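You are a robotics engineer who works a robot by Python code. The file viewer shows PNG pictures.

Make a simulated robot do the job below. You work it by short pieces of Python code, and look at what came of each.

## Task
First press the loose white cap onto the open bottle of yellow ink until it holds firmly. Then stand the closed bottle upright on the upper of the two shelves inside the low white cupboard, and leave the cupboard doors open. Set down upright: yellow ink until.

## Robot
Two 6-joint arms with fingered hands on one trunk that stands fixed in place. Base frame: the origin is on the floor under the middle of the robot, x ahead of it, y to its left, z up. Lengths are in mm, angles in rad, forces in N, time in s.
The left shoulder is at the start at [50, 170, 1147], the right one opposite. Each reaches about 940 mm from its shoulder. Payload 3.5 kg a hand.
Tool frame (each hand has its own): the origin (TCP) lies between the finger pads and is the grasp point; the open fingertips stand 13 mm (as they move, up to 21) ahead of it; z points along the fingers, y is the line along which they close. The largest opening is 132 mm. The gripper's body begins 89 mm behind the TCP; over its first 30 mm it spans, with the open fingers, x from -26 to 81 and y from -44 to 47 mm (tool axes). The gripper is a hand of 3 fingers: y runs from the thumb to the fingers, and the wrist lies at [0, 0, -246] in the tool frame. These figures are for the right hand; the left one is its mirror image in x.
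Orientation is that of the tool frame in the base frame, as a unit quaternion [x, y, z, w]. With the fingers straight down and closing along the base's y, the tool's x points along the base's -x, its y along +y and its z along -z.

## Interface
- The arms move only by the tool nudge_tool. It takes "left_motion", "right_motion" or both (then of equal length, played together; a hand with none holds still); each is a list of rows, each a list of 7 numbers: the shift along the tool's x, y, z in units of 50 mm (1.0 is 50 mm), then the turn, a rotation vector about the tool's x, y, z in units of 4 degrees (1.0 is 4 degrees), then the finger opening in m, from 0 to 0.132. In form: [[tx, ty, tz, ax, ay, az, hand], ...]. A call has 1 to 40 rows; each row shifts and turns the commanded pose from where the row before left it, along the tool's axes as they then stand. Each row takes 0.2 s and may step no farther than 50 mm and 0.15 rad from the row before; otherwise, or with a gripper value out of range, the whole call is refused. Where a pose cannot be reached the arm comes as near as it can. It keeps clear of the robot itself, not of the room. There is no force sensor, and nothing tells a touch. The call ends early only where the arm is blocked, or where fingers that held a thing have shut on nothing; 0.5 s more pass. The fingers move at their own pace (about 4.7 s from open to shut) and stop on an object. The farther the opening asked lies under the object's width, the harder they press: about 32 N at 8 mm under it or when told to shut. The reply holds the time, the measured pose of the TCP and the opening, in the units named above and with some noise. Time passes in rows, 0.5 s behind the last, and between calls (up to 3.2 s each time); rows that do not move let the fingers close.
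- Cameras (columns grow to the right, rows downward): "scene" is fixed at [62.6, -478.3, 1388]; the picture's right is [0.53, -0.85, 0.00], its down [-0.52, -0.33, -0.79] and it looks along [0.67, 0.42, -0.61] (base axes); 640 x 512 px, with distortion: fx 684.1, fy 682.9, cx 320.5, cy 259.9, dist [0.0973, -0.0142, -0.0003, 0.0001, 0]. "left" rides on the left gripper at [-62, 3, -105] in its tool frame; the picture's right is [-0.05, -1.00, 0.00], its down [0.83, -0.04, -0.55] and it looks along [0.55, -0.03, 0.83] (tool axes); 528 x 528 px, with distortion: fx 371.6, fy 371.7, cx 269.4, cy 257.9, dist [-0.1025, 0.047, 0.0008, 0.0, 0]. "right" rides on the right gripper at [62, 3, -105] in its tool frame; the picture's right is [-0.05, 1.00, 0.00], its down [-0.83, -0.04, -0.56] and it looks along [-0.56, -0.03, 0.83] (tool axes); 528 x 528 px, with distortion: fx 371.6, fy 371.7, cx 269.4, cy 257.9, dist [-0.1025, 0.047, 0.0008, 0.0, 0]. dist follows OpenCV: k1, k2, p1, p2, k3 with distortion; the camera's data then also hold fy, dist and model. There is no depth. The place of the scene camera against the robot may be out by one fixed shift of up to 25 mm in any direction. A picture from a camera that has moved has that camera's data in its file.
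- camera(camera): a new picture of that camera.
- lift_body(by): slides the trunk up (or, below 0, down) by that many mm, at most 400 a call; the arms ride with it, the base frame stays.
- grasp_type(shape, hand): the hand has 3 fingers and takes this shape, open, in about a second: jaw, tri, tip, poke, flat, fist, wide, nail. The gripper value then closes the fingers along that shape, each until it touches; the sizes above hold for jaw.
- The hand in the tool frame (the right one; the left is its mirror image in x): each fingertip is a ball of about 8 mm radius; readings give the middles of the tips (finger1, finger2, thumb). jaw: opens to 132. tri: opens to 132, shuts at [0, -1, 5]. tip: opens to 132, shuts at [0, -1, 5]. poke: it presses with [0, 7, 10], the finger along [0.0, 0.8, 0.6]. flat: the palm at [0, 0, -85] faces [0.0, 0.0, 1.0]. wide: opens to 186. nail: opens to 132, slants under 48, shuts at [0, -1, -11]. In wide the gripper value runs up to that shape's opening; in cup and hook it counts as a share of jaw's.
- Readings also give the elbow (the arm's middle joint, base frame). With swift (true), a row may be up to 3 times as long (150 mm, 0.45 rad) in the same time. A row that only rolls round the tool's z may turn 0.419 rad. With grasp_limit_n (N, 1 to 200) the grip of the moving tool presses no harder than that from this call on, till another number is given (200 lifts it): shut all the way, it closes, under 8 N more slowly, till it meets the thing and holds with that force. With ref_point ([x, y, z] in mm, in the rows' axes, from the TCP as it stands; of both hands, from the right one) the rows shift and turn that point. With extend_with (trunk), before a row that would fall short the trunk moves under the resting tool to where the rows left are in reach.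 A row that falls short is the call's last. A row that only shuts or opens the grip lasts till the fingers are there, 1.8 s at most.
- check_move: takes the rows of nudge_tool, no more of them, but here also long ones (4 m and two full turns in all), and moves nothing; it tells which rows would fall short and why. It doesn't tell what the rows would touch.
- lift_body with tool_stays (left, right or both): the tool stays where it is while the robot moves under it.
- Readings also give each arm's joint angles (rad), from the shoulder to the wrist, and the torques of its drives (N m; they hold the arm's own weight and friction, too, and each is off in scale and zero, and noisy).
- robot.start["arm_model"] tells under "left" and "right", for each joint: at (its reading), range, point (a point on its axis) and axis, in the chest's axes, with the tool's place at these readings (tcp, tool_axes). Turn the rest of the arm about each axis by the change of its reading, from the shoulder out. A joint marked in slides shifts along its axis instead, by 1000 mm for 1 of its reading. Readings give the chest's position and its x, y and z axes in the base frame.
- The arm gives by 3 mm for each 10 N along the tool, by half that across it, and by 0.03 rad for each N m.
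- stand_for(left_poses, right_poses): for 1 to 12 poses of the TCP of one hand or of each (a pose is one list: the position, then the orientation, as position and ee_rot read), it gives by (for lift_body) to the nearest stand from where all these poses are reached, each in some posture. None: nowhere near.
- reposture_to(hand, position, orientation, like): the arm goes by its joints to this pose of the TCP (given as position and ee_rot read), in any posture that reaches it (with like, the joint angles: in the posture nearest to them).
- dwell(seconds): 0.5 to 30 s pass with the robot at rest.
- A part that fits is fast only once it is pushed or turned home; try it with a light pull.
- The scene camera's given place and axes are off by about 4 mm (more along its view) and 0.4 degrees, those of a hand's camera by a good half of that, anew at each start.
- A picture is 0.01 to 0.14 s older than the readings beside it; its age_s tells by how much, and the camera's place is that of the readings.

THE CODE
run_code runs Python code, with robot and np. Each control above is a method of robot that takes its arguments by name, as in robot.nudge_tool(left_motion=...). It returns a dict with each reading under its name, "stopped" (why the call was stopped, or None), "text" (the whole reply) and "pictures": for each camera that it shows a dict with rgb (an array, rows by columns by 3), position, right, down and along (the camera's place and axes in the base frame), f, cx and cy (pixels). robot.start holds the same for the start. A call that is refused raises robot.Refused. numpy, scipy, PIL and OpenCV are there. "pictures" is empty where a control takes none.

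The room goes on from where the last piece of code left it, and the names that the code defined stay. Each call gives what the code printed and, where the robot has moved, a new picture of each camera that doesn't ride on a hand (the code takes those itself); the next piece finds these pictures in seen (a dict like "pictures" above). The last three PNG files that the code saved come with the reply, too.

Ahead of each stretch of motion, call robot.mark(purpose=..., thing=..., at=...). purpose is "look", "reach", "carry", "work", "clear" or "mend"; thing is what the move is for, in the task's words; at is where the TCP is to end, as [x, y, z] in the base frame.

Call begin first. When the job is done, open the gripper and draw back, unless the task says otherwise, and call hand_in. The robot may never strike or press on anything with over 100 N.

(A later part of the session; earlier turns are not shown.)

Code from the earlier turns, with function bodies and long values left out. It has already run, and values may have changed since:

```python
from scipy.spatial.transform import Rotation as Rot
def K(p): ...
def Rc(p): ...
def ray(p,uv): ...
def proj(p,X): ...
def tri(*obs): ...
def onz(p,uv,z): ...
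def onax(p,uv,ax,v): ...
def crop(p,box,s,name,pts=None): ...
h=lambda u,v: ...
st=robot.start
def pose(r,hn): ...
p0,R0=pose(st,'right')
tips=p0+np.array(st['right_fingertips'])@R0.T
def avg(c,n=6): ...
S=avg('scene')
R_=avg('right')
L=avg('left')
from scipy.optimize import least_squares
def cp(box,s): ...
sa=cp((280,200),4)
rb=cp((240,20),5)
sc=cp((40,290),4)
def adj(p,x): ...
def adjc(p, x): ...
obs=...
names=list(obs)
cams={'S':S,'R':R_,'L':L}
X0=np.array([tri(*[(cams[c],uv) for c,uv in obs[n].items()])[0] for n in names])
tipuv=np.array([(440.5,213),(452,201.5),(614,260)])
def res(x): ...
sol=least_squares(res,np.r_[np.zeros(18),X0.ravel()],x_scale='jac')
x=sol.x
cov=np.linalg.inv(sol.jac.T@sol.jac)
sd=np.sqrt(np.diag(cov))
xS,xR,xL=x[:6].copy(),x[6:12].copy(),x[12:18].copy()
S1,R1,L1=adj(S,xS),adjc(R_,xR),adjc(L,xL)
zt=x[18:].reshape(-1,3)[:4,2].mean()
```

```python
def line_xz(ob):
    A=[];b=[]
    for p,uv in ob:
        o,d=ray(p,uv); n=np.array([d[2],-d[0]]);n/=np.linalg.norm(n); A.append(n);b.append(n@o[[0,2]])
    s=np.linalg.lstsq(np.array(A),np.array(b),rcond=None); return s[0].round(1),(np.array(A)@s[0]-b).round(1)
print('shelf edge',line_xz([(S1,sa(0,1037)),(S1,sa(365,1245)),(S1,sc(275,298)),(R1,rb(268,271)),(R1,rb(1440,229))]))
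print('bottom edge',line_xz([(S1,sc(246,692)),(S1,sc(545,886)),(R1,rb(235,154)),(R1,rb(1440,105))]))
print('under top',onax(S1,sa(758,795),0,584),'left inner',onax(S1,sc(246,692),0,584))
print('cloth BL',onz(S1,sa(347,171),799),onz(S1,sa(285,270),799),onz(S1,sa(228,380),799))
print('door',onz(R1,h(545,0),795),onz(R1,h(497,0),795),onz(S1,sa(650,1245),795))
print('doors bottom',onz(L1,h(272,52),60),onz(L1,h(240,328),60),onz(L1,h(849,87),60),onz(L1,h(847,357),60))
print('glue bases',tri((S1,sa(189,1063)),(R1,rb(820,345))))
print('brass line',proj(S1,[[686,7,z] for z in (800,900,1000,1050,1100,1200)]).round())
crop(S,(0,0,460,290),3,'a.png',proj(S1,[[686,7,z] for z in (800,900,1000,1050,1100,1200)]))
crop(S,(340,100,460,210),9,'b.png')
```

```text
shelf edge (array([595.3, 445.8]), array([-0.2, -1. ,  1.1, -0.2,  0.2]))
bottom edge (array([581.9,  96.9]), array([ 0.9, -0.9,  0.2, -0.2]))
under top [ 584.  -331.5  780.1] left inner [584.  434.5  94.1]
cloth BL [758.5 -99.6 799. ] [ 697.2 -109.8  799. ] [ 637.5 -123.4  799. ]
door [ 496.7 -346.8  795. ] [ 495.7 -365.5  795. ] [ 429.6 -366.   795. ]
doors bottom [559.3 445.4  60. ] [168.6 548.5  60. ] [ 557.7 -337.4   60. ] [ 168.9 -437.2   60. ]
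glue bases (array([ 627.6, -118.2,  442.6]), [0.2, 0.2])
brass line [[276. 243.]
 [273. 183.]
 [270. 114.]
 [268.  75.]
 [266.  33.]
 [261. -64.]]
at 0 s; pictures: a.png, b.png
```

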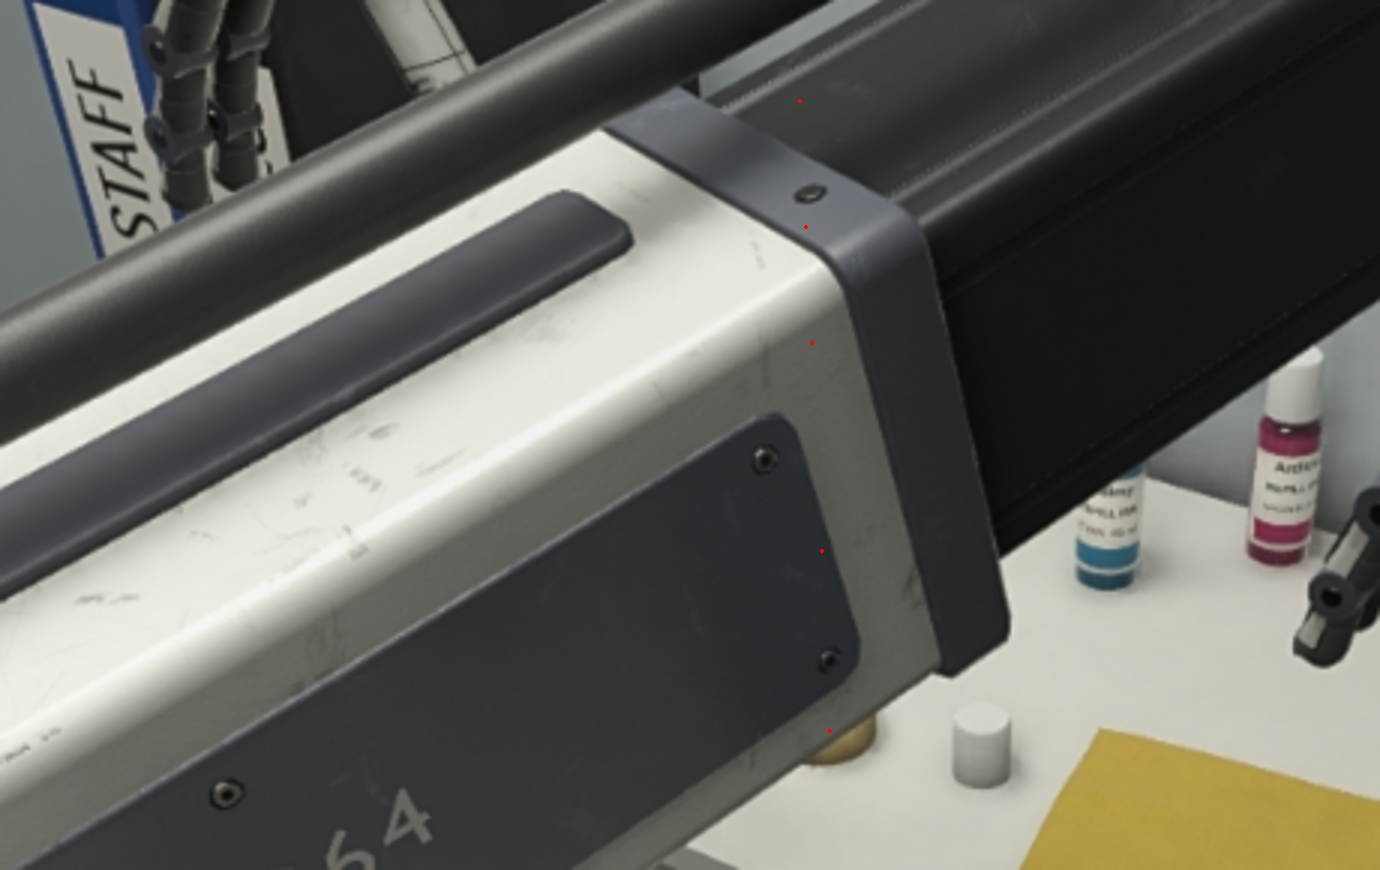

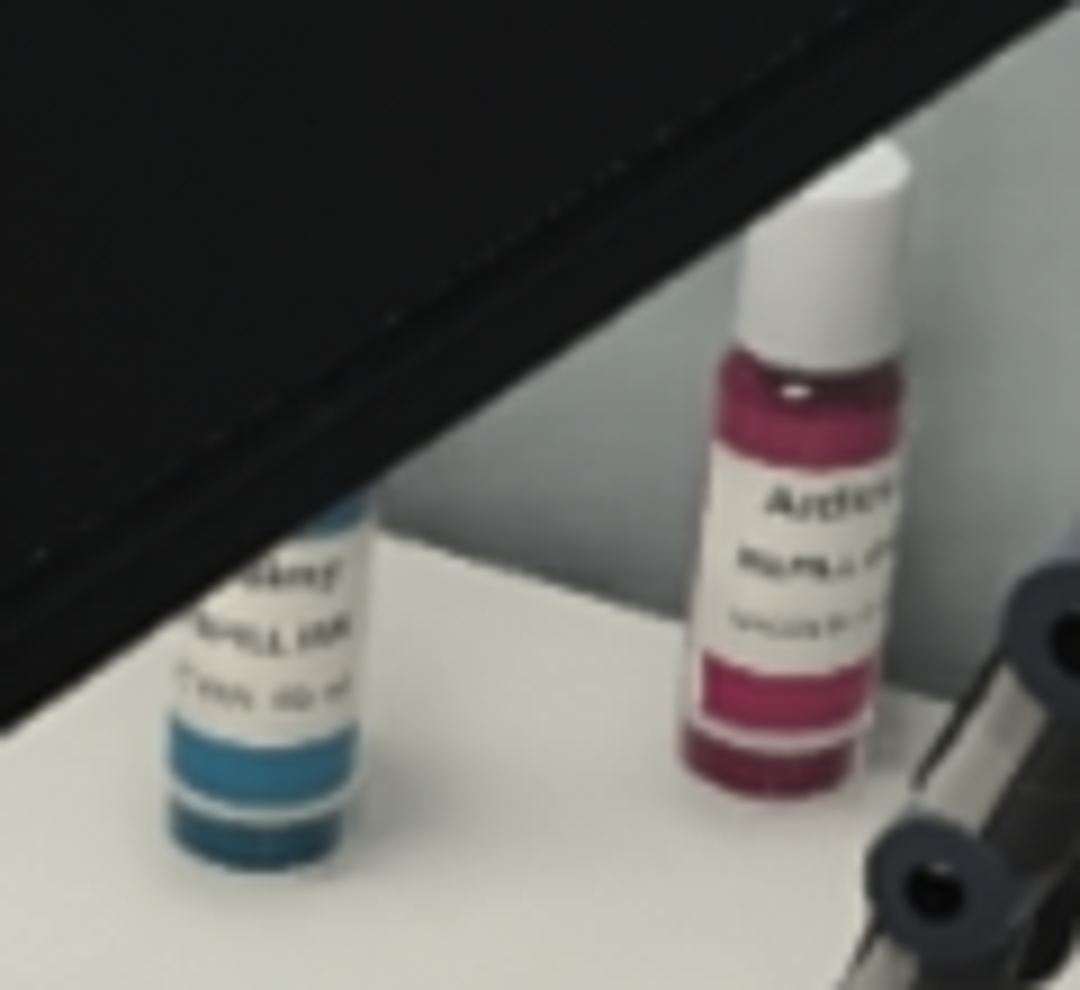

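```python
from scipy.ndimage import map_coordinates, gaussian_filter
from scipy.spatial.transform import Slerp
def unit(v): v=np.array(v,float); return v/np.linalg.norm(v)
def side_pts(p,c,a,r,z0,z1,sg,n=8):
    v=p['position']-c; v=v-a*(v@a); D=np.linalg.norm(v); e1=v/D; e2=np.cross(a,e1); ca=r/D; s=np.sqrt(max(1-ca*ca,0))
    return np.array([c+a*z+r*(ca*e1+sg*s*e2) for z in np.linspace(z0,z1,n)])
def arc_pts(p,c,a,r,z,a0,a1,n=10):
    v=p['position']-c; e1=unit(v-a*(v@a)); e2=np.cross(a,e1); t=np.radians(np.linspace(a0,a1,n))
    return c+a*z+r*(np.outer(np.cos(t),e1)+np.outer(np.sin(t),e2))
def find_edges(p,uv,w):
    t=np.gradient(uv,axis=0); t/=np.linalg.norm(t,axis=1)[:,None]; nn=np.c_[-t[:,1],t[:,0]]
    if '_g' not in p: p['_g']=gaussian_filter(p['rgb'].astype(float),(0.5,0.5,0))
    s=np.arange(-w,w+.01,.1); out=[];ok=[]
    for q,n_,t_ in zip(uv,nn,t):
        g=0
        for o in (-.7,0,.7):
            A=q+t_*o+np.outer(s+.5,n_);B=q+t_*o+np.outer(s-.5,n_)
            g=g+np.stack([map_coordinates(p['_g'][...,k],[A[:,1],A[:,0]],order=1)-map_coordinates(p['_g'][...,k],[B[:,1],B[:,0]],order=1) for k in range(3)],1)/3
        m=np.linalg.norm(g,axis=1); m=gaussian_filter(m,3,mode='nearest'); i=m.argmax(); out.append(q+s[i]*n_); ok.append(0<i<len(s)-1 and m[i]>3)
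    return np.array(out),nn,np.array(ok)
def fit(model,x0,prior=None,ws=(3,2,1.5)):
    x=np.array(x0,float)
    for w in ws:
        E=[find_edges(p,proj(p,X),w) for p,X in model(x)]
        def f(x):
            r=[(((proj(p,X)-e[0])*e[1]).sum(1))[e[2]]/.4 for (p,X),e in zip(model(x),E)]
            if prior: r.append(np.array(prior(x)))
            return np.concatenate(r)
        s=least_squares(f,x,loss='soft_l1',x_scale='jac'); x=s.x
    sd=np.sqrt(np.diag(np.linalg.pinv(s.jac.T@s.jac)))
    print('rms px',round(float(np.sqrt(np.mean(s.fun**2))*.4),2),'n',len(s.fun)); return x,sd
Z=np.array([0,0,1.])
def capm(x):
    c=np.array([x[0],x[1],zt]); r,H=x[2:4]; p=S1
    return [(p,side_pts(p,c,Z,r,3,H-5,1)),(p,side_pts(p,c,Z,r,3,H-5,-1)),(p,arc_pts(p,c,Z,r,0,-70,70)),(p,arc_pts(p,c,Z,r,H,-70,70))]
xc,sd=fit(capm,[700,-69,13.5,32]); print('cap',xc.round(1),sd.round(2))
def botm(x):
    c=np.array([x[0],x[1],zt]); r,rn,H=x[2:5]; o=[]
    for p in (S1,R1):
        o+=[(p,side_pts(p,c,Z,r,63,72,s,4)) for s in (1,-1)]+[(p,arc_pts(p,c,Z,r,0,-60,60))]+[(p,side_pts(p,c,Z,rn,H-12,H-2,s,5)) for s in (1,-1)]+[(p,arc_pts(p,c,Z,rn,H,120,240,6))]
    return o
xb,sd=fit(botm,[884,-287,17,8.5,111]); print('bottle',xb.round(1),sd.round(2))
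cb=np.array([xb[0],xb[1],zt])
def rings(p,c,a,L_): return np.vstack([proj(p,arc_pts(p,c,a,r,z,0,360,30)) for r,z in L_])
prof=[(xb[2],0),(xb[2],73),(11,84),(11,92),(xb[3],xb[4])]
crop(S1,(490,160,570,260),10,'a.png',rings(S1,cb,Z,prof)); crop(R1,(300,325,380,435),9,'b.png',rings(R1,cb,Z,prof))
cm=onz(S1,(340+767/9-.5,100+750/9-.5),zt)
crop(S1,(400,100,460,210),9,'c.png',rings(S1,cm,Z,[(17,0),(17,73),(13.8,84),(13.8,116)]))
```

```text
rms px 0.24 n 35
cap [700.4 -69.1  13.5  32.3] [0.35 0.25 0.15 0.41]
rms px 0.27 n 68
bottle [ 883.2 -287.1   16.     7.6  110.8] [0.31 0.11 0.17 0.12 0.27]
at 0 s; pictures: a.png, b.png, c.png
```

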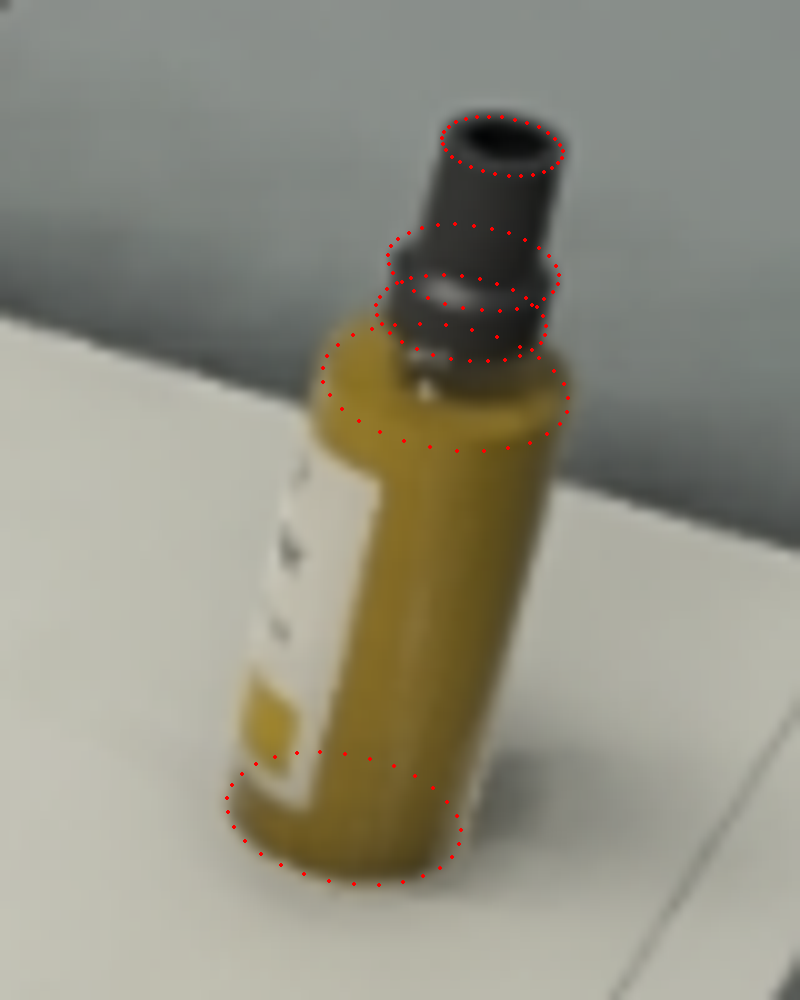

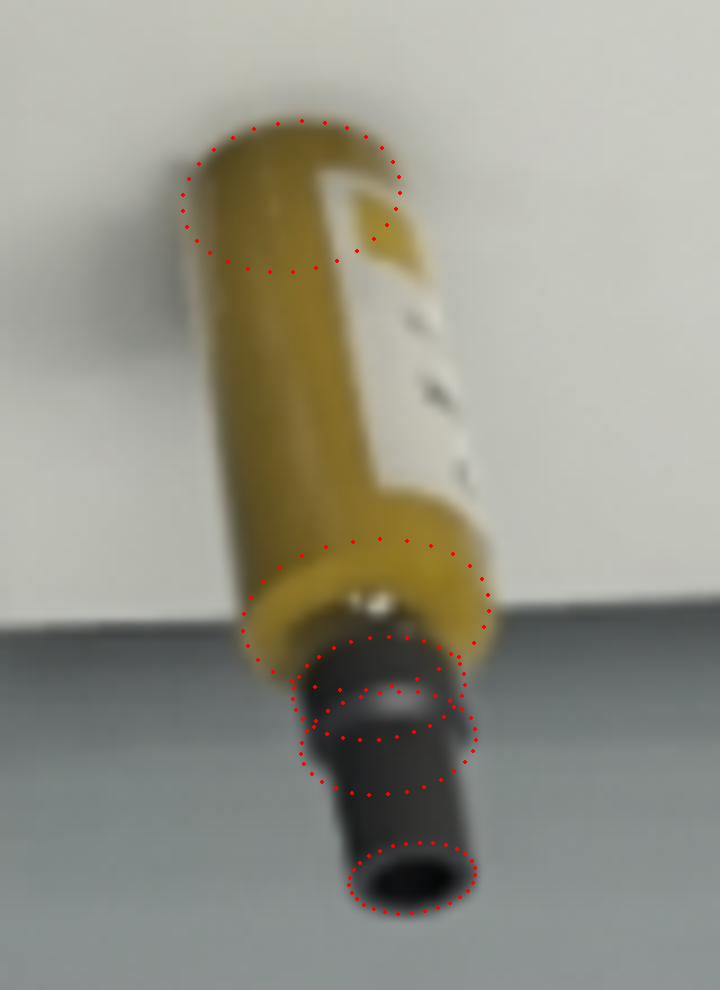

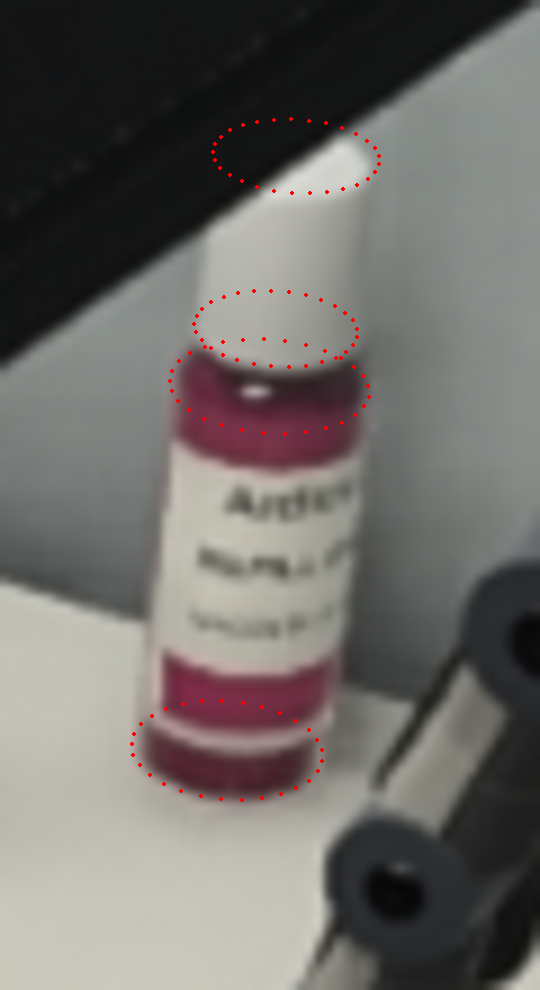

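```python
RD=np.diag([-1.,1,-1])
def ori(th,psi=0,roll=0): return Rot.from_euler('z',psi,degrees=True).as_matrix()@Rot.from_euler('y',-th,degrees=True).as_matrix()@Rot.from_euler('z',roll,degrees=True).as_matrix()@RD
cmd={hn:pose(st,hn) for hn in ('left','right')}
grip={'left':.132,'right':.132}
last=st
def prof_s(n,a=.25,b=.25):
    t=(np.arange(n)+.5)/n; v=np.ones(n)
    if a: v=np.minimum(v,t/a)
    if b: v=np.minimum(v,(1-t)/b)
    return np.cumsum(v)/v.sum()
def path(hn,pts,R,n,a=.25,b=.25,start=None):
    p0,R0=start or cmd[hn]; C=np.array([p0]+[np.array(q,float) for q in pts]); R=R0 if R is None else R
    from math import comb
    m=len(C)-1; t=np.linspace(0,1,400); B=sum(np.outer(comb(m,i)*t**i*(1-t)**(m-i),C[i]) for i in range(m+1))
    l=np.r_[0,np.cumsum(np.linalg.norm(np.diff(B,axis=0),axis=1))]+t*1e-6; l/=l[-1]
    s=np.clip(prof_s(n,a,b),0,1); Ps=np.stack([np.interp(s,l,B[:,k]) for k in range(3)],1)
    Rs=Slerp([0,1],Rot.from_matrix([R0,R]))(s).as_matrix()
    return list(zip(Ps,Rs))
def rows(hn,ps,g=None):
    p,R=cmd[hn]; out=[]; g=grip[hn] if g is None else g
    gs=np.broadcast_to(g,(len(ps),))
    for (q,Q),gi in zip(ps,gs):
        out.append([float(v) for v in np.r_[R.T@(q-p)/50,np.degrees(Rot.from_matrix(R.T@Q).as_rotvec())/4,gi]]); p,R=q,Q
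    return out
def show(r):
    print('t',r['clock'],'stopped',r['stopped'],'chest',r['chest position'])
    for hn in ('left','right'):
        p,R=pose(r,hn)
        print(hn,p,'err',(p-cmd[hn][0]).round(1),'rot err',np.degrees(Rot.from_matrix(R@cmd[hn][1].T).as_rotvec()).round(2),'w',r[hn+'_width'],'\n   tips',r[hn+'_fingertips'],'\n   q',r[hn+'_joint angles'],'tau',r[hn+'_joint torques'])
def go(left=None,right=None,gl=None,gr=None,check=False,**kw):
    global last
    a={}
    if left: a['left_motion']=rows('left',left,gl)
    if right: a['right_motion']=rows('right',right,gr)
    if check:
        print(robot.check_move(**a)['text']); return
    r=robot.nudge_tool(**a,**kw); last=r
    for hn,ps in (('left',left),('right',right)):
        if ps: cmd[hn]=ps[-1]; grip[hn]=a[hn+'_motion'][-1][6]
    show(r)
    if r['stopped']: print(r['text'])
    return r
RB=ori(55,0); RC=ori(0,-90)
pr=path('right',[(700,-300,985),(800,-287,885)],RB,16)
pl=path('left',[(620,-10,1089),(680,-58,1060)],RC,16)
go(pl,pr,.06,.07,check=True)
q=lambda R:list(Rot.from_matrix(R).as_quat())
print(robot.stand_for(left_poses=[[700,-69,819]+q(RC),[660,-75,950]+q(RC)],right_poses=[[886,-287,838]+q(RB),[663,-75,838]+q(RB)])['text'])
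```

```text
every row is in reach
left fingertips at the last pose, as now bent (base frame): [[752.0, -70.0, 1059.0], [752.0, -46.0, 1059.0], [603.0, -58.0, 1059.0]]
right fingertips at the last pose, as now bent (base frame): [[796.0, -212.0, 875.0], [810.0, -212.0, 895.0], [802.0, -361.0, 886.0]]
by: None
at 0 s; pictures: scene
```

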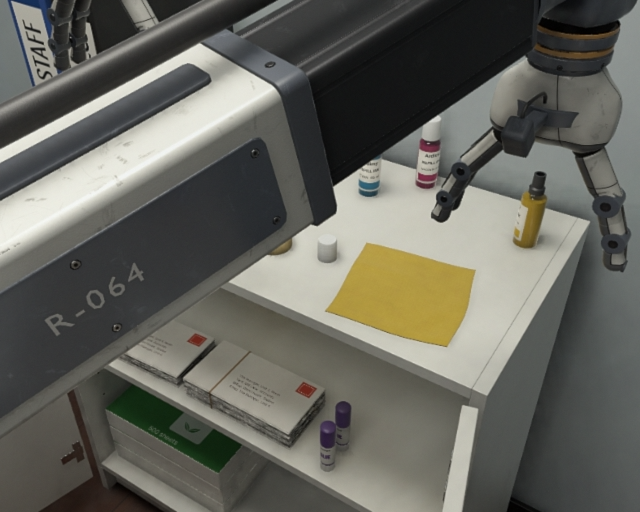

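```python
def chk(hn,p,R):
    print(hn,p,'->',robot.check_move(**{hn+'_motion':rows(hn,path(hn,[p],R,16))})['text'].split('\n'+hn+' fingertips')[0], '| stand',robot.stand_for(**{hn+'_poses':[list(p)+q(R)]})['text'])
chk('left',[700,-69,819],RC);chk('left',[700,-69,900],RC);chk('left',[703,-70,819],RC);chk('left',[660,-75,950],RC);chk('left',[660,-75,885],RC)
chk('right',[886,-287,838],RB);chk('right',[663,-75,838],RB)
```

```text
left [700, -69, 819] -> every row is in reach | stand by: None
left [700, -69, 900] -> every row is in reach | stand by: None
left [703, -70, 819] -> every row is in reach | stand by: None
left [660, -75, 950] -> every row is in reach | stand by: 0.0
left [660, -75, 885] -> every row is in reach | stand by: 0.0
right [886, -287, 838] -> every row is in reach | stand by: -100.0
right [663, -75, 838] -> every row is in reach | stand by: 0.0
at 0 s; pictures: scene
```

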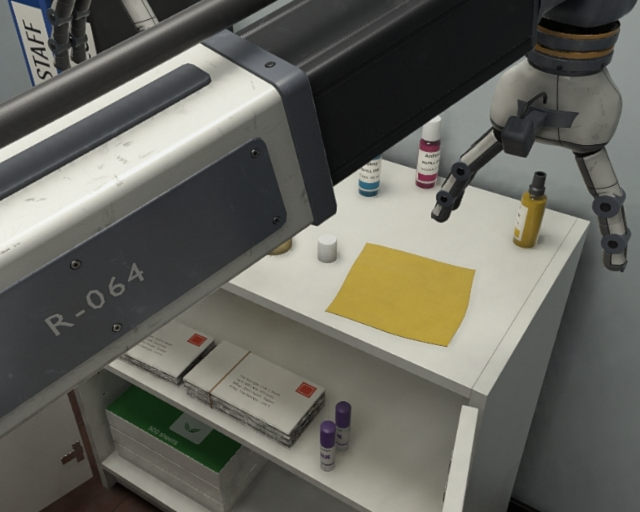

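```python
robot.mark(purpose='reach',thing='open bottle of yellow ink (right hand) and loose white cap (left hand)',at=[800,-287,885])
r=go(pl,pr,.06,.07)
def snap(s=2):
    a=avg('left');b=avg('right')
    crop(a,(0,0,528,528),s,'left.png');crop(b,(0,0,528,528),s,'right.png'); return a,b
L2,R2=snap(); S2=avg('scene'); r2=r
```

```text
t 4.3 stopped None chest [2.5, 0.1, 1145.6]
left [ 677.1  -57.7 1064.7] err [-2.9  0.3  4.7] rot err [-0.08  0.08  0.08] w 59.7 
   tips [[-12.2, 38.0, 5.1], [12.3, 38.2, 5.2], [0.2, -39.0, 4.4]] 
   q [-0.347, 1.813, 0.0, 0.267, 0.0, -1.815, 0.349] tau [0.36, 16.73, 1.31, 6.61, 0.02, 0.1, 0.07]
right [ 800.4 -287.8  888.5] err [ 0.4 -0.8  3.5] rot err [ 0.15  0.23 -0.05] w 69.4 
   tips [[11.7, 42.7, 5.6], [-12.0, 43.5, 5.4], [-0.5, -43.9, 4.6]] 
   q [0.209, 1.368, 0.0, 0.152, 0.398, -0.454, -2.051] tau [0.93, 16.42, 0.67, -2.98, 0.52, 0.51, 0.09]
at 4 s; pictures: scene, left.png, right.png
```

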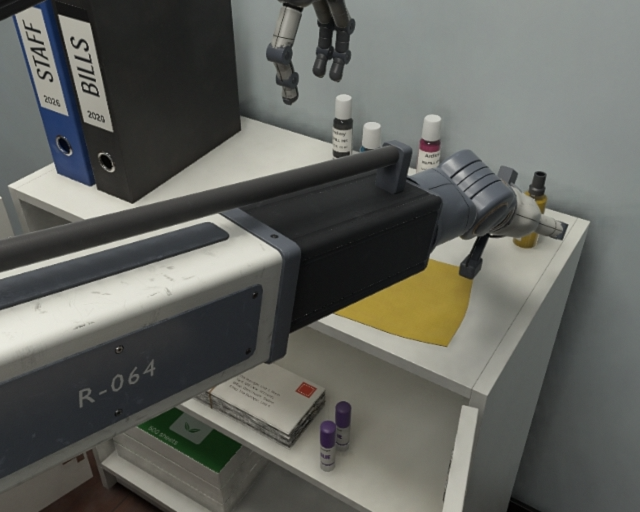

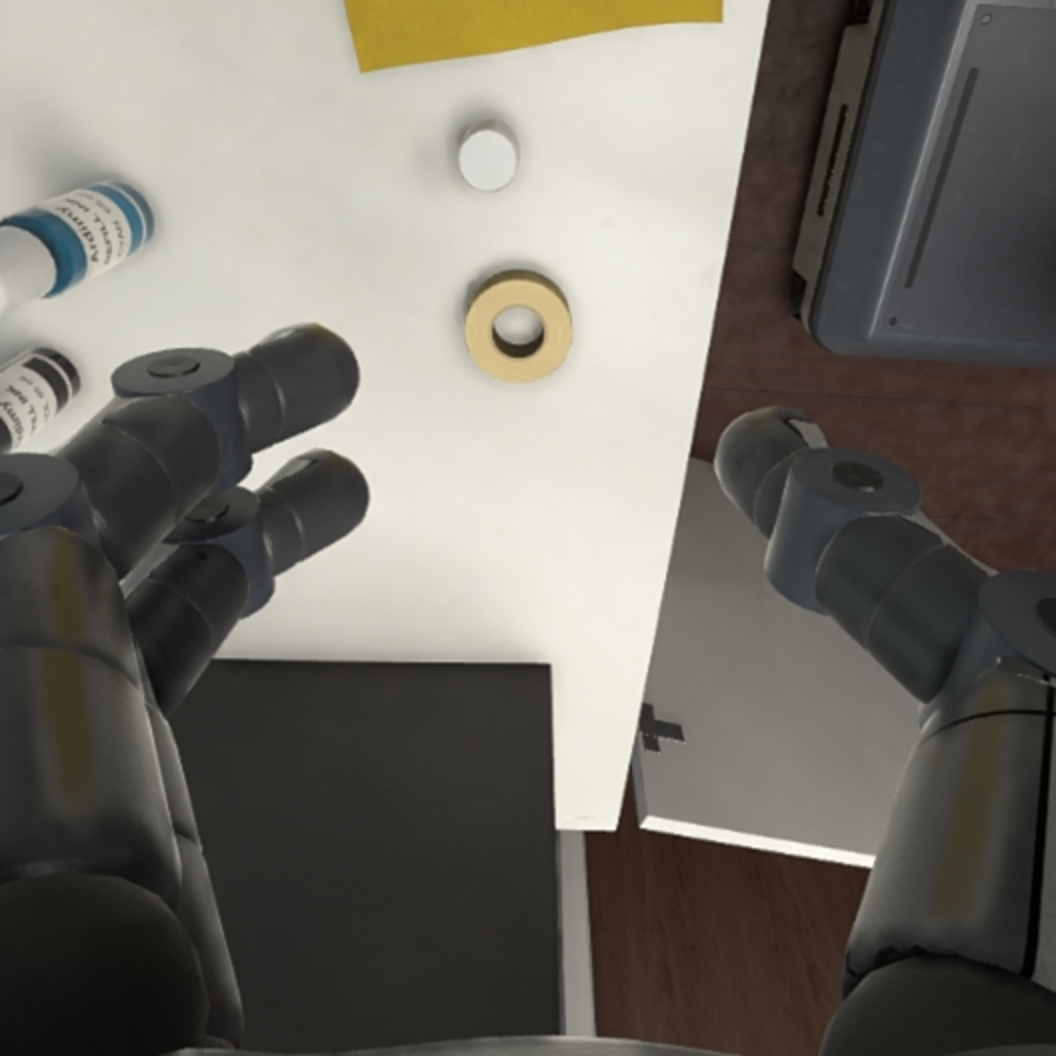

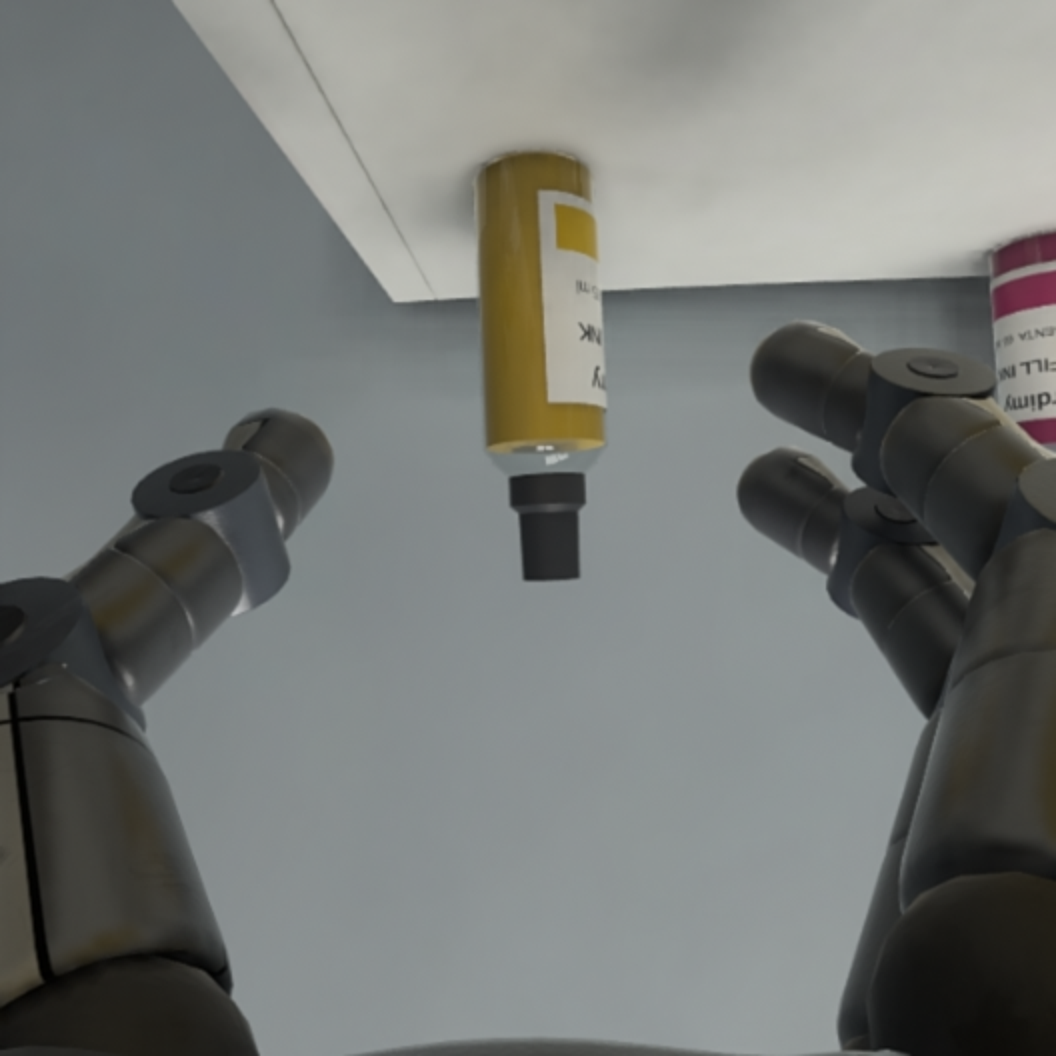

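```python
for hn,rr,pp in (('left',st,L),('left',r2,L2),('right',st,R_),('right',r2,R2)):
    p,R=pose(rr,hn); print(hn,(R.T@(pp['position']-p)).round(2),np.degrees(Rot.from_matrix(R.T@Rc(pp)).as_rotvec()).round(2))
La,Ra=adjc(L2,xL),adjc(R2,xR)
cc=np.array([xc[0],xc[1],zt])
crop(La,(165,0,385,110),6,'a.png',np.vstack([rings(La,cc,Z,[(13.5,0),(13.5,32.3)]),proj(La,[[603.1,-126.9,799],[758.5,-99.6,799],[584,-100,zt]])]))
crop(Ra,(180,60,330,300),5,'b.png',np.vstack([rings(Ra,cb,Z,prof),proj(Ra,[[983.3,-350.3,zt],[983.5,-332.5,zt]])]))
pL,RL=pose(r2,'left'); tipsL=pL+np.array(r2['left_fingertips'])@RL.T
crop(S2,(260,20,370,120),9,'c.png',proj(S1,tipsL))
```

```text
left [ -60.89    3.5  -107.42] [-25.9   27.19 -89.99]
left [ -61.65    4.77 -104.32] [-25.94  27.41 -90.08]
right [  62.01    3.   -104.68] [-25.93 -27.39  90.01]
right [  63.27    3.02 -103.45] [-25.76 -27.29  90.02]
at 4 s; pictures: a.png, b.png, c.png
```

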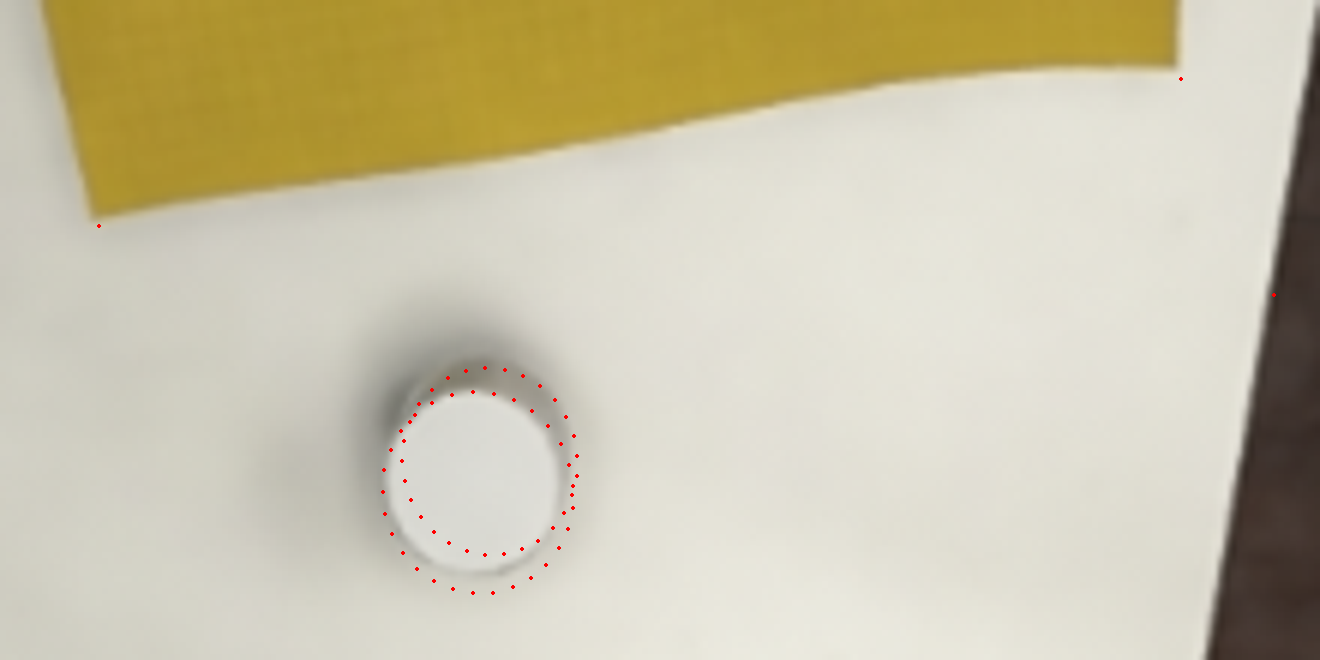

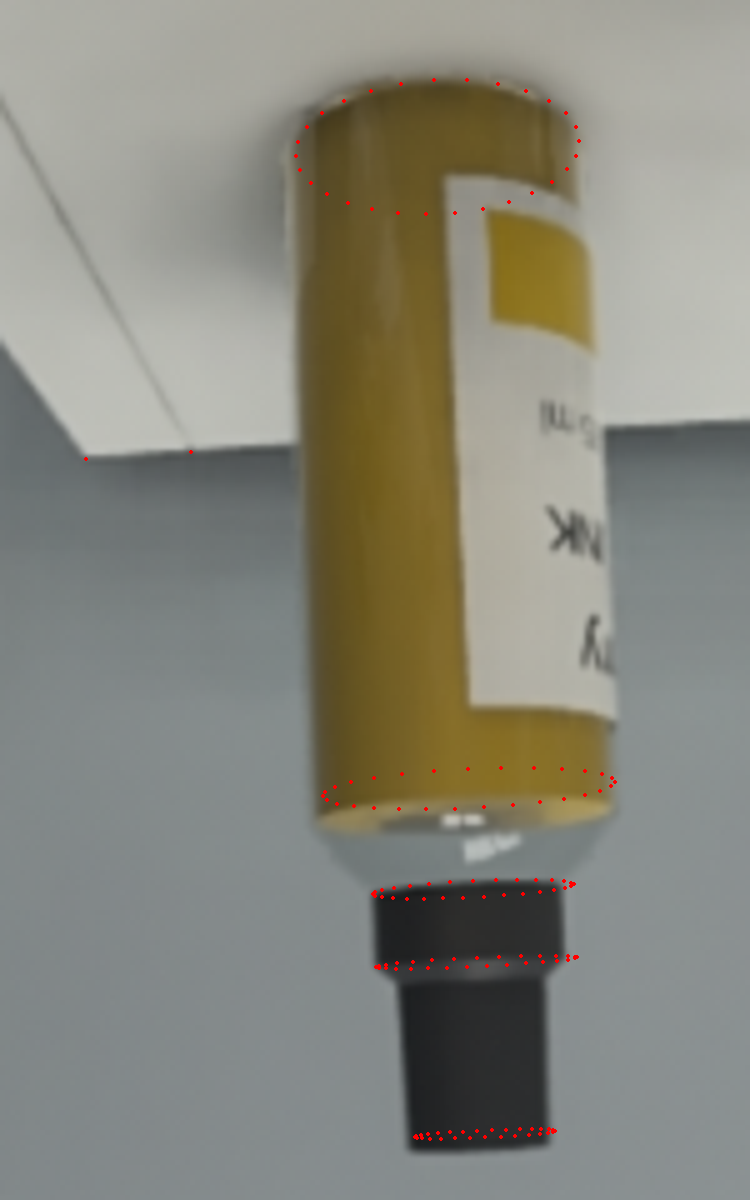

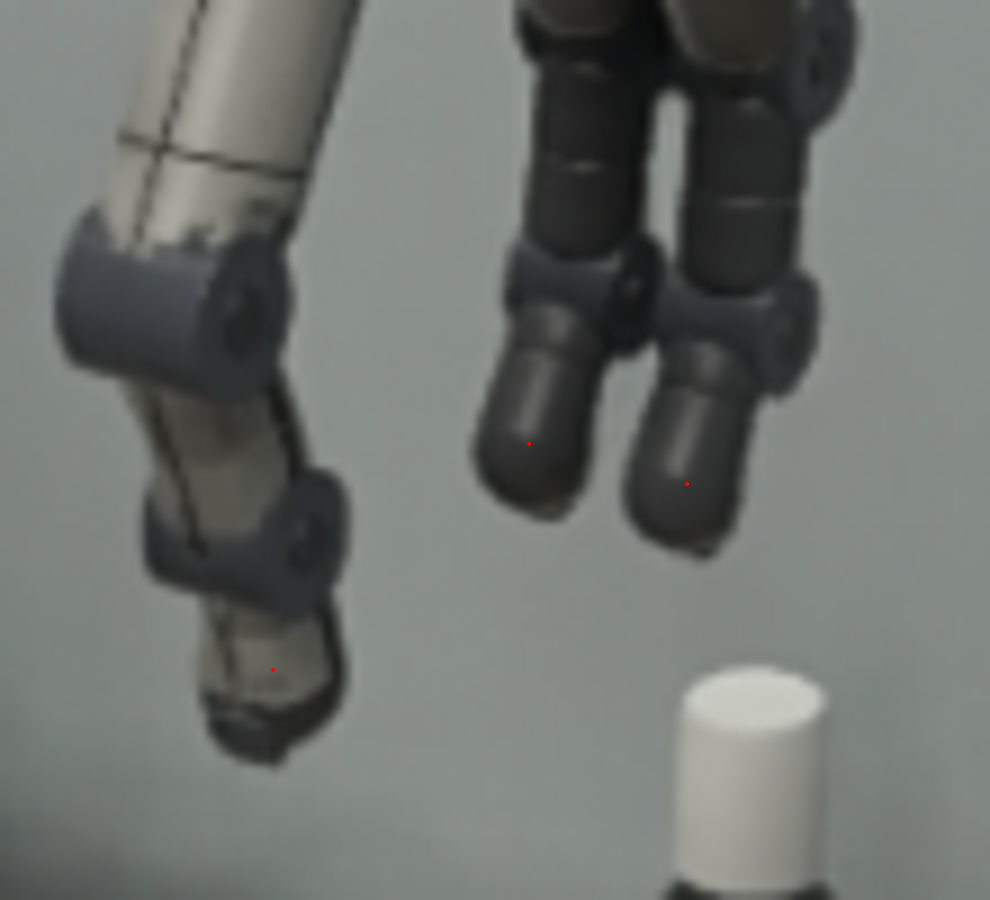

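```python
la=cp((165,0),6); rb2=cp((180,60),5); sc2=cp((260,20),9)
obs['cFL']['L2']=la(1178,67); obs['cBL']={'S':sa(347,171),'L2':la(93,219)}
obs['BR']['R2']=rb2(84,457); obs['BRi']['R2']=rb2(192,451); obs['noz']['R2']=rb2(480,1147)
obs['FL']={'L2':h(616,830),'S':(8.5,185)}
obs['capT']={'S':tuple(proj(S1,[xc[0],xc[1],zt+xc[3]])[0]),'L2':la(474,481)}
obs['col']={'R2':rb2(467,885)}
base={'S':S,'R':R_,'L':L,'R2':R2,'L2':L2}
def mk(x): return {k:(adj(v,x[:6]) if k[0]=='S' else adjc(v,x[6:12] if k[0]=='R' else x[12:18])) for k,v in base.items()}
del obs['col']
names=list(obs); c0=mk(np.r_[xS,xR,xL])
X0=np.array([tri(*[(c0[c],uv) for c,uv in obs[n].items()])[0] for n in names])
MR={'right':Rot.from_rotvec(np.radians([-25.9,-27.33,90.02])).as_matrix(),'left':Rot.from_rotvec(np.radians([-25.9,27.33,-90.02])).as_matrix()}
MP={'right':np.array([62,3,-105.]),'left':np.array([-62,3,-105.])}
def tcp(hn,p): R=Rc(p)@MR[hn].T; return p['position']-R@MP[hn],R
a_,b_=tcp('left',L2); tipsL=a_+np.array(r2['left_fingertips'])@b_.T
a_,b_=tcp('right',R_); tips=a_+np.array(st['right_fingertips'])@b_.T
tipLuv=np.array([sc2(533,455),sc2(682,492),sc2(272,683)])
lines=[('S',sa(0,415),0),('R',rb(1440,423),0),('L',h(0,31),0),('L',h(1056,92),0),('L2',la(1319,0),0),('L2',la(1205,660),0),('R2',h(172,0),1),('R2',h(985,276),2)]
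def res(x):
    cs=mk(x); z,xf,yr,xk=x[18:22]; X=dict(zip(names,x[22:].reshape(-1,3))); r=[]
    for n in names:
        for c,uv in obs[n].items(): r+=list((proj(cs[c],X[n])[0]-uv)/(1.0 if n=='FL' else .4))
    r+=list(((proj(cs['S'],tips)-tipuv)/1.5).ravel())+list(((proj(cs['S'],tipsL)-tipLuv)/.8).ravel())
    r+=list(x[:3]/15)+list(x[3:6]/.006)+list(x[6:9]/2)+list(x[9:12]/.004)+list(x[12:15]/2)+list(x[15:18]/.004)
    r+=[(X[n][2]-z)/.1 for n in('FR','FRi','BR','BRi','FL')]+[(X[n][2]-z-1.2)/.7 for n in('cFR','cFL','cBR','cBL')]
    r+=[(X[n][0]-xf)/.2 for n in('FR','FRi','FL')]+[(X[n][1]-yr)/.2 for n in('FR','BR')]+[(X[n][0]-xk)/.2 for n in('BR','BRi')]
    for c,uv,k in lines:
        o,d=ray(cs[c],uv); Y=o+d*(z-o[2])/d[2]; r.append([(Y[0]-xf)/.6,(Y[1]-yr)/.4,(Y[0]-xk)/1.5][k])
    return np.array(r)
sol=least_squares(res,np.r_[xS,xR,xL,zt,584,-350,984,X0.ravel()],x_scale='jac'); x=sol.x
np.set_printoptions(suppress=True,linewidth=150)
sd=np.sqrt(np.diag(np.linalg.inv(sol.jac.T@sol.jac)))
print(sol.cost,len(sol.fun)-len(x)); print(x[:22].round(4)); print(sd[:22].round(4))
for n,Xi,s in zip(names,x[22:].reshape(-1,3),sd[22:].reshape(-1,3)): print(n,Xi.round(1),s.round(1))
xS,xR,xL=x[:6].copy(),x[6:12].copy(),x[12:18].copy(); zt=x[18]; XX=dict(zip(names,x[22:].reshape(-1,3)))
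for hn,p in (('left',L2),('right',R2)):
    a_,b_=tcp(hn,p); print(hn,a_.round(1),(a_-cmd[hn][0]).round(1),np.degrees(Rot.from_matrix(b_@cmd[hn][1].T).as_rotvec()).round(2))
cs=mk(x)
print('tape',onz(cs['L2'],h(518,330),zt+18),onz(cs['L2'],h(518,276),zt+18),'binder',onz(cs['L2'],h(551,664),zt),onz(cs['L2'],h(215,659),zt))
print('cap r',np.linalg.norm(onz(cs['L2'],la(388,481),zt+32)-onz(cs['L2'],la(560,481),zt+32))/2)
```

```text
493.49337331596115 57
[  -7.2279    9.7574   -3.4844   -0.0041    0.0024    0.0075    0.3319    2.605     0.0899   -0.0003   -0.0011    0.0016    0.7243    1.6488
    1.0302   -0.002    -0.0003    0.0008  798.0282  583.8134 -351.2361  982.9176]
[1.7211 1.1839 1.715  0.0016 0.0018 0.0011 0.6875 0.8686 0.6621 0.002  0.0015 0.0011 1.2629 1.2424 1.1341 0.0027 0.0026 0.0019 0.7213 0.3621 0.7418
 1.4744]
FR [ 583.7 -351.2  798. ] [0.4 0.7 0.7]
FRi [ 583.8 -333.1  798. ] [0.4 0.6 0.7]
BR [ 982.9 -351.3  798. ] [1.5 0.8 0.7]
BRi [ 982.9 -333.3  798. ] [1.5 0.8 0.7]
cFR [ 628.4 -283.2  799.3] [0.6 0.6 0.9]
cFL [ 602.8 -127.8  799.5] [0.4 0.4 0.8]
cBR [ 782.8 -255.4  799.2] [1.  0.7 1. ]
noz [ 881.2 -288.4  910.4] [1.  0.6 0.6]
d1 [ 563.6 -348.9  794.5] [0.6 0.7 1.2]
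d2 [ 558.3 -332.8  795.1] [0.6 0.6 1.2]
glue [ 623.4 -121.3  541.3] [1.3 1.2 2.9]
env [615.3 -52.9 487.3] [1.4 1.5 3.3]
cBL [ 758.2 -100.   799.2] [0.9 0.5 0.9]
FL [583.8 451.2 798. ] [0.4 2.3 0.7]
capT [699.8 -70.3 830.6] [0.7 0.5 1.1]
left [ 678.8  -57.2 1064.1] [-1.2  0.8  4.1] [-0.01  0.09  0.15]
right [ 800.9 -287.9  886.3] [ 0.9 -0.9  1.3] [ 0.12  0.34 -0.1 ]
tape [684.4   9.2 816. ] [685.4 -17.6 816. ] binder [652.5 254.1 798. ] [889.5 263.9 798. ]
cap r 12.114866899805403
at 4 s; pictures: none, as the robot has not moved
```

```python
print(sol.fun.round(1))
for n in names:
    print(n,{c:(proj(cs[c],XX[n])[0]-uv).round(1).tolist() for c,uv in obs[n].items()})
```

```text
[  0.4  -0.7  -0.2   0.1  -0.2  -0.5  -0.3   0.1   0.    0.3  -0.8   0.2   0.7   0.4   0.2  -0.2   0.7  -0.8  -0.3  -0.    0.2   0.2   0.2   0.
   0.4   0.3   0.3  -0.4  -0.1  -0.3  -0.1  -0.1  -0.1   0.   -0.1   0.   -0.5   0.6  -0.6   0.5   0.2   0.1  -0.1  -0.   -0.    0.   -0.1  -0.
  -0.1   0.    0.    0.    0.    0.    0.    0.    0.    0.   -0.2  -0.   -0.   -0.1   0.2  -0.   -0.4   0.7   0.8   0.1   0.2   0.4  -0.9   0.4
  -0.8   1.2  -1.4   0.   21.4   4.7 -21.1  -6.    0.5  -1.1  -0.5   0.7  -0.2  -0.7   0.4   1.2   0.2   1.3   0.   -0.1  -0.3   0.4   0.4   0.8
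   0.5  -0.5  -0.1   0.2  -0.1  -0.1  -0.1   0.1   0.    0.1   0.4   0.   -0.   -0.3  -0.1   0.1   0.2  -0.1  -0.1   0.2   0.6   0.1  -0.3   0.6
   0.2  -0.1  -0.2  -0.1]
FR {'S': [0.2, -0.3], 'R': [-0.1, 0.0]}
FRi {'S': [-0.1, -0.2], 'R': [-0.1, 0.0]}
BR {'S': [0.0, 0.1], 'R': [-0.3, 0.1], 'R2': [0.3, 0.1]}
BRi {'S': [0.1, -0.1], 'R': [0.3, -0.3], 'R2': [-0.1, -0.0]}
cFR {'S': [0.1, 0.1], 'R': [0.1, 0.0]}
cFL {'S': [0.2, 0.1], 'R': [0.1, -0.2], 'L': [-0.0, -0.1], 'L2': [-0.0, -0.0]}
cBR {'S': [-0.0, 0.0], 'R': [-0.0, 0.0]}
noz {'S': [-0.2, 0.2], 'R': [-0.2, 0.2], 'R2': [0.1, 0.0]}
d1 {'S': [-0.0, -0.0], 'R': [-0.0, 0.0]}
d2 {'S': [-0.0, -0.0], 'R': [-0.0, 0.0]}
glue {'S': [0.0, 0.0], 'R': [0.0, 0.0]}
env {'S': [0.0, 0.0], 'R': [0.0, 0.0]}
cBL {'S': [-0.1, -0.0], 'L2': [-0.0, -0.0]}
FL {'L2': [0.2, -0.0], 'S': [-0.4, 0.7]}
capT {'S': [0.3, 0.0], 'L2': [0.1, 0.2]}
at 4 s; pictures: none, as the robot has not moved
```

```python
tipLuv=tipLuv[[1,0,2]]
sol=least_squares(res,x,x_scale='jac'); x=sol.x; print(sol.cost,x[:22].round(4))
xS,xR,xL=x[:6].copy(),x[6:12].copy(),x[12:18].copy(); zt=x[18]; XX=dict(zip(names,x[22:].reshape(-1,3))); xBA=x.copy()
print(XX['noz'],XX['capT'])
cmd['left']=tcp('left',L2); cmd['right']=tcp('right',R2)
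gc=np.array([XX['capT'][0]-1.7,XX['capT'][1],zt+24]); gb=np.array([XX['noz'][0],XX['noz'][1]-.3,zt+44])-4.6*RB[:,2]
print(gc,gb)
pl=path('left',[gc+[0,0,130],gc+[0,0,70],gc],RC,12,.25,.45)
pr=path('right',[gb+[-35,0,8],gb],RB,12,.25,.45)
if sol.cost<40:
    robot.mark(purpose='reach',thing='loose white cap (left hand) and open bottle of yellow ink (right hand)',at=gc.round().tolist())
    r3=go(pl,pr,.042,.048)
    L3,R3=snap()
    def rep(a,b):
        for hn,p in (('left',a),('right',b)):
            a_,b_=tcp(hn,p); print(hn,'cam-derived',a_.round(1),(a_-cmd[hn][0]).round(1),np.degrees(Rot.from_matrix(b_@cmd[hn][1].T).as_rotvec()).round(2))
    rep(L3,R3)
```

```text
11.267283955497026 [  -6.1431   10.578    -4.1708   -0.0043    0.0024    0.0074    0.6749    2.7884    0.2669   -0.0001   -0.0011    0.0015    0.5911    1.7753
    1.0505   -0.0016    0.0001    0.0011  798.4057  583.906  -350.8138  982.4251]
[ 880.95309292 -288.06957166  910.48733498] [699.77164661 -70.3704917  830.82087825]
[698.07164661 -70.3704917  822.40573762] [ 877.18499351 -288.36957166  845.04418923]
t 7.2 stopped None chest [2.7, 0.1, 1145.6]
left [698.4 -70.5 821.4] err [ 0.3 -0.1 -1. ] rot err [-0.08  0.08  0.08] w 41.1 
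   tips [[-12.8, 28.5, 5.1], [12.0, 29.1, 4.8], [0.1, -29.5, 3.4]] 
   q [-0.356, 1.461, 0.0, 0.274, 0.0, -1.461, 0.358] tau [-0.42, 16.75, 1.35, -3.8, -0.01, 0.22, 0.13]
right [ 874.7 -287.9  848. ] err [-2.5  0.5  3. ] rot err [-0.05 -0.44 -0.15] w 47.8 
   tips [[12.3, 32.6, 5.1], [-12.1, 32.3, 4.9], [0.2, -33.6, 3.5]] 
   q [0.185, 1.328, 0.0, 0.232, 0.398, -0.396, -2.047] tau [0.45, 18.73, 0.28, -3.86, 0.46, 0.59, 0.13]
left cam-derived [696.6 -70.1 822.1] [-1.5  0.2 -0.3] [-0.01  0.13  0.25]
right cam-derived [ 876.2 -287.5  845.5] [-1.   0.8  0.5] [-0.02 -0.21 -0.11]
at 7 s; pictures: scene, left.png, right.png
```

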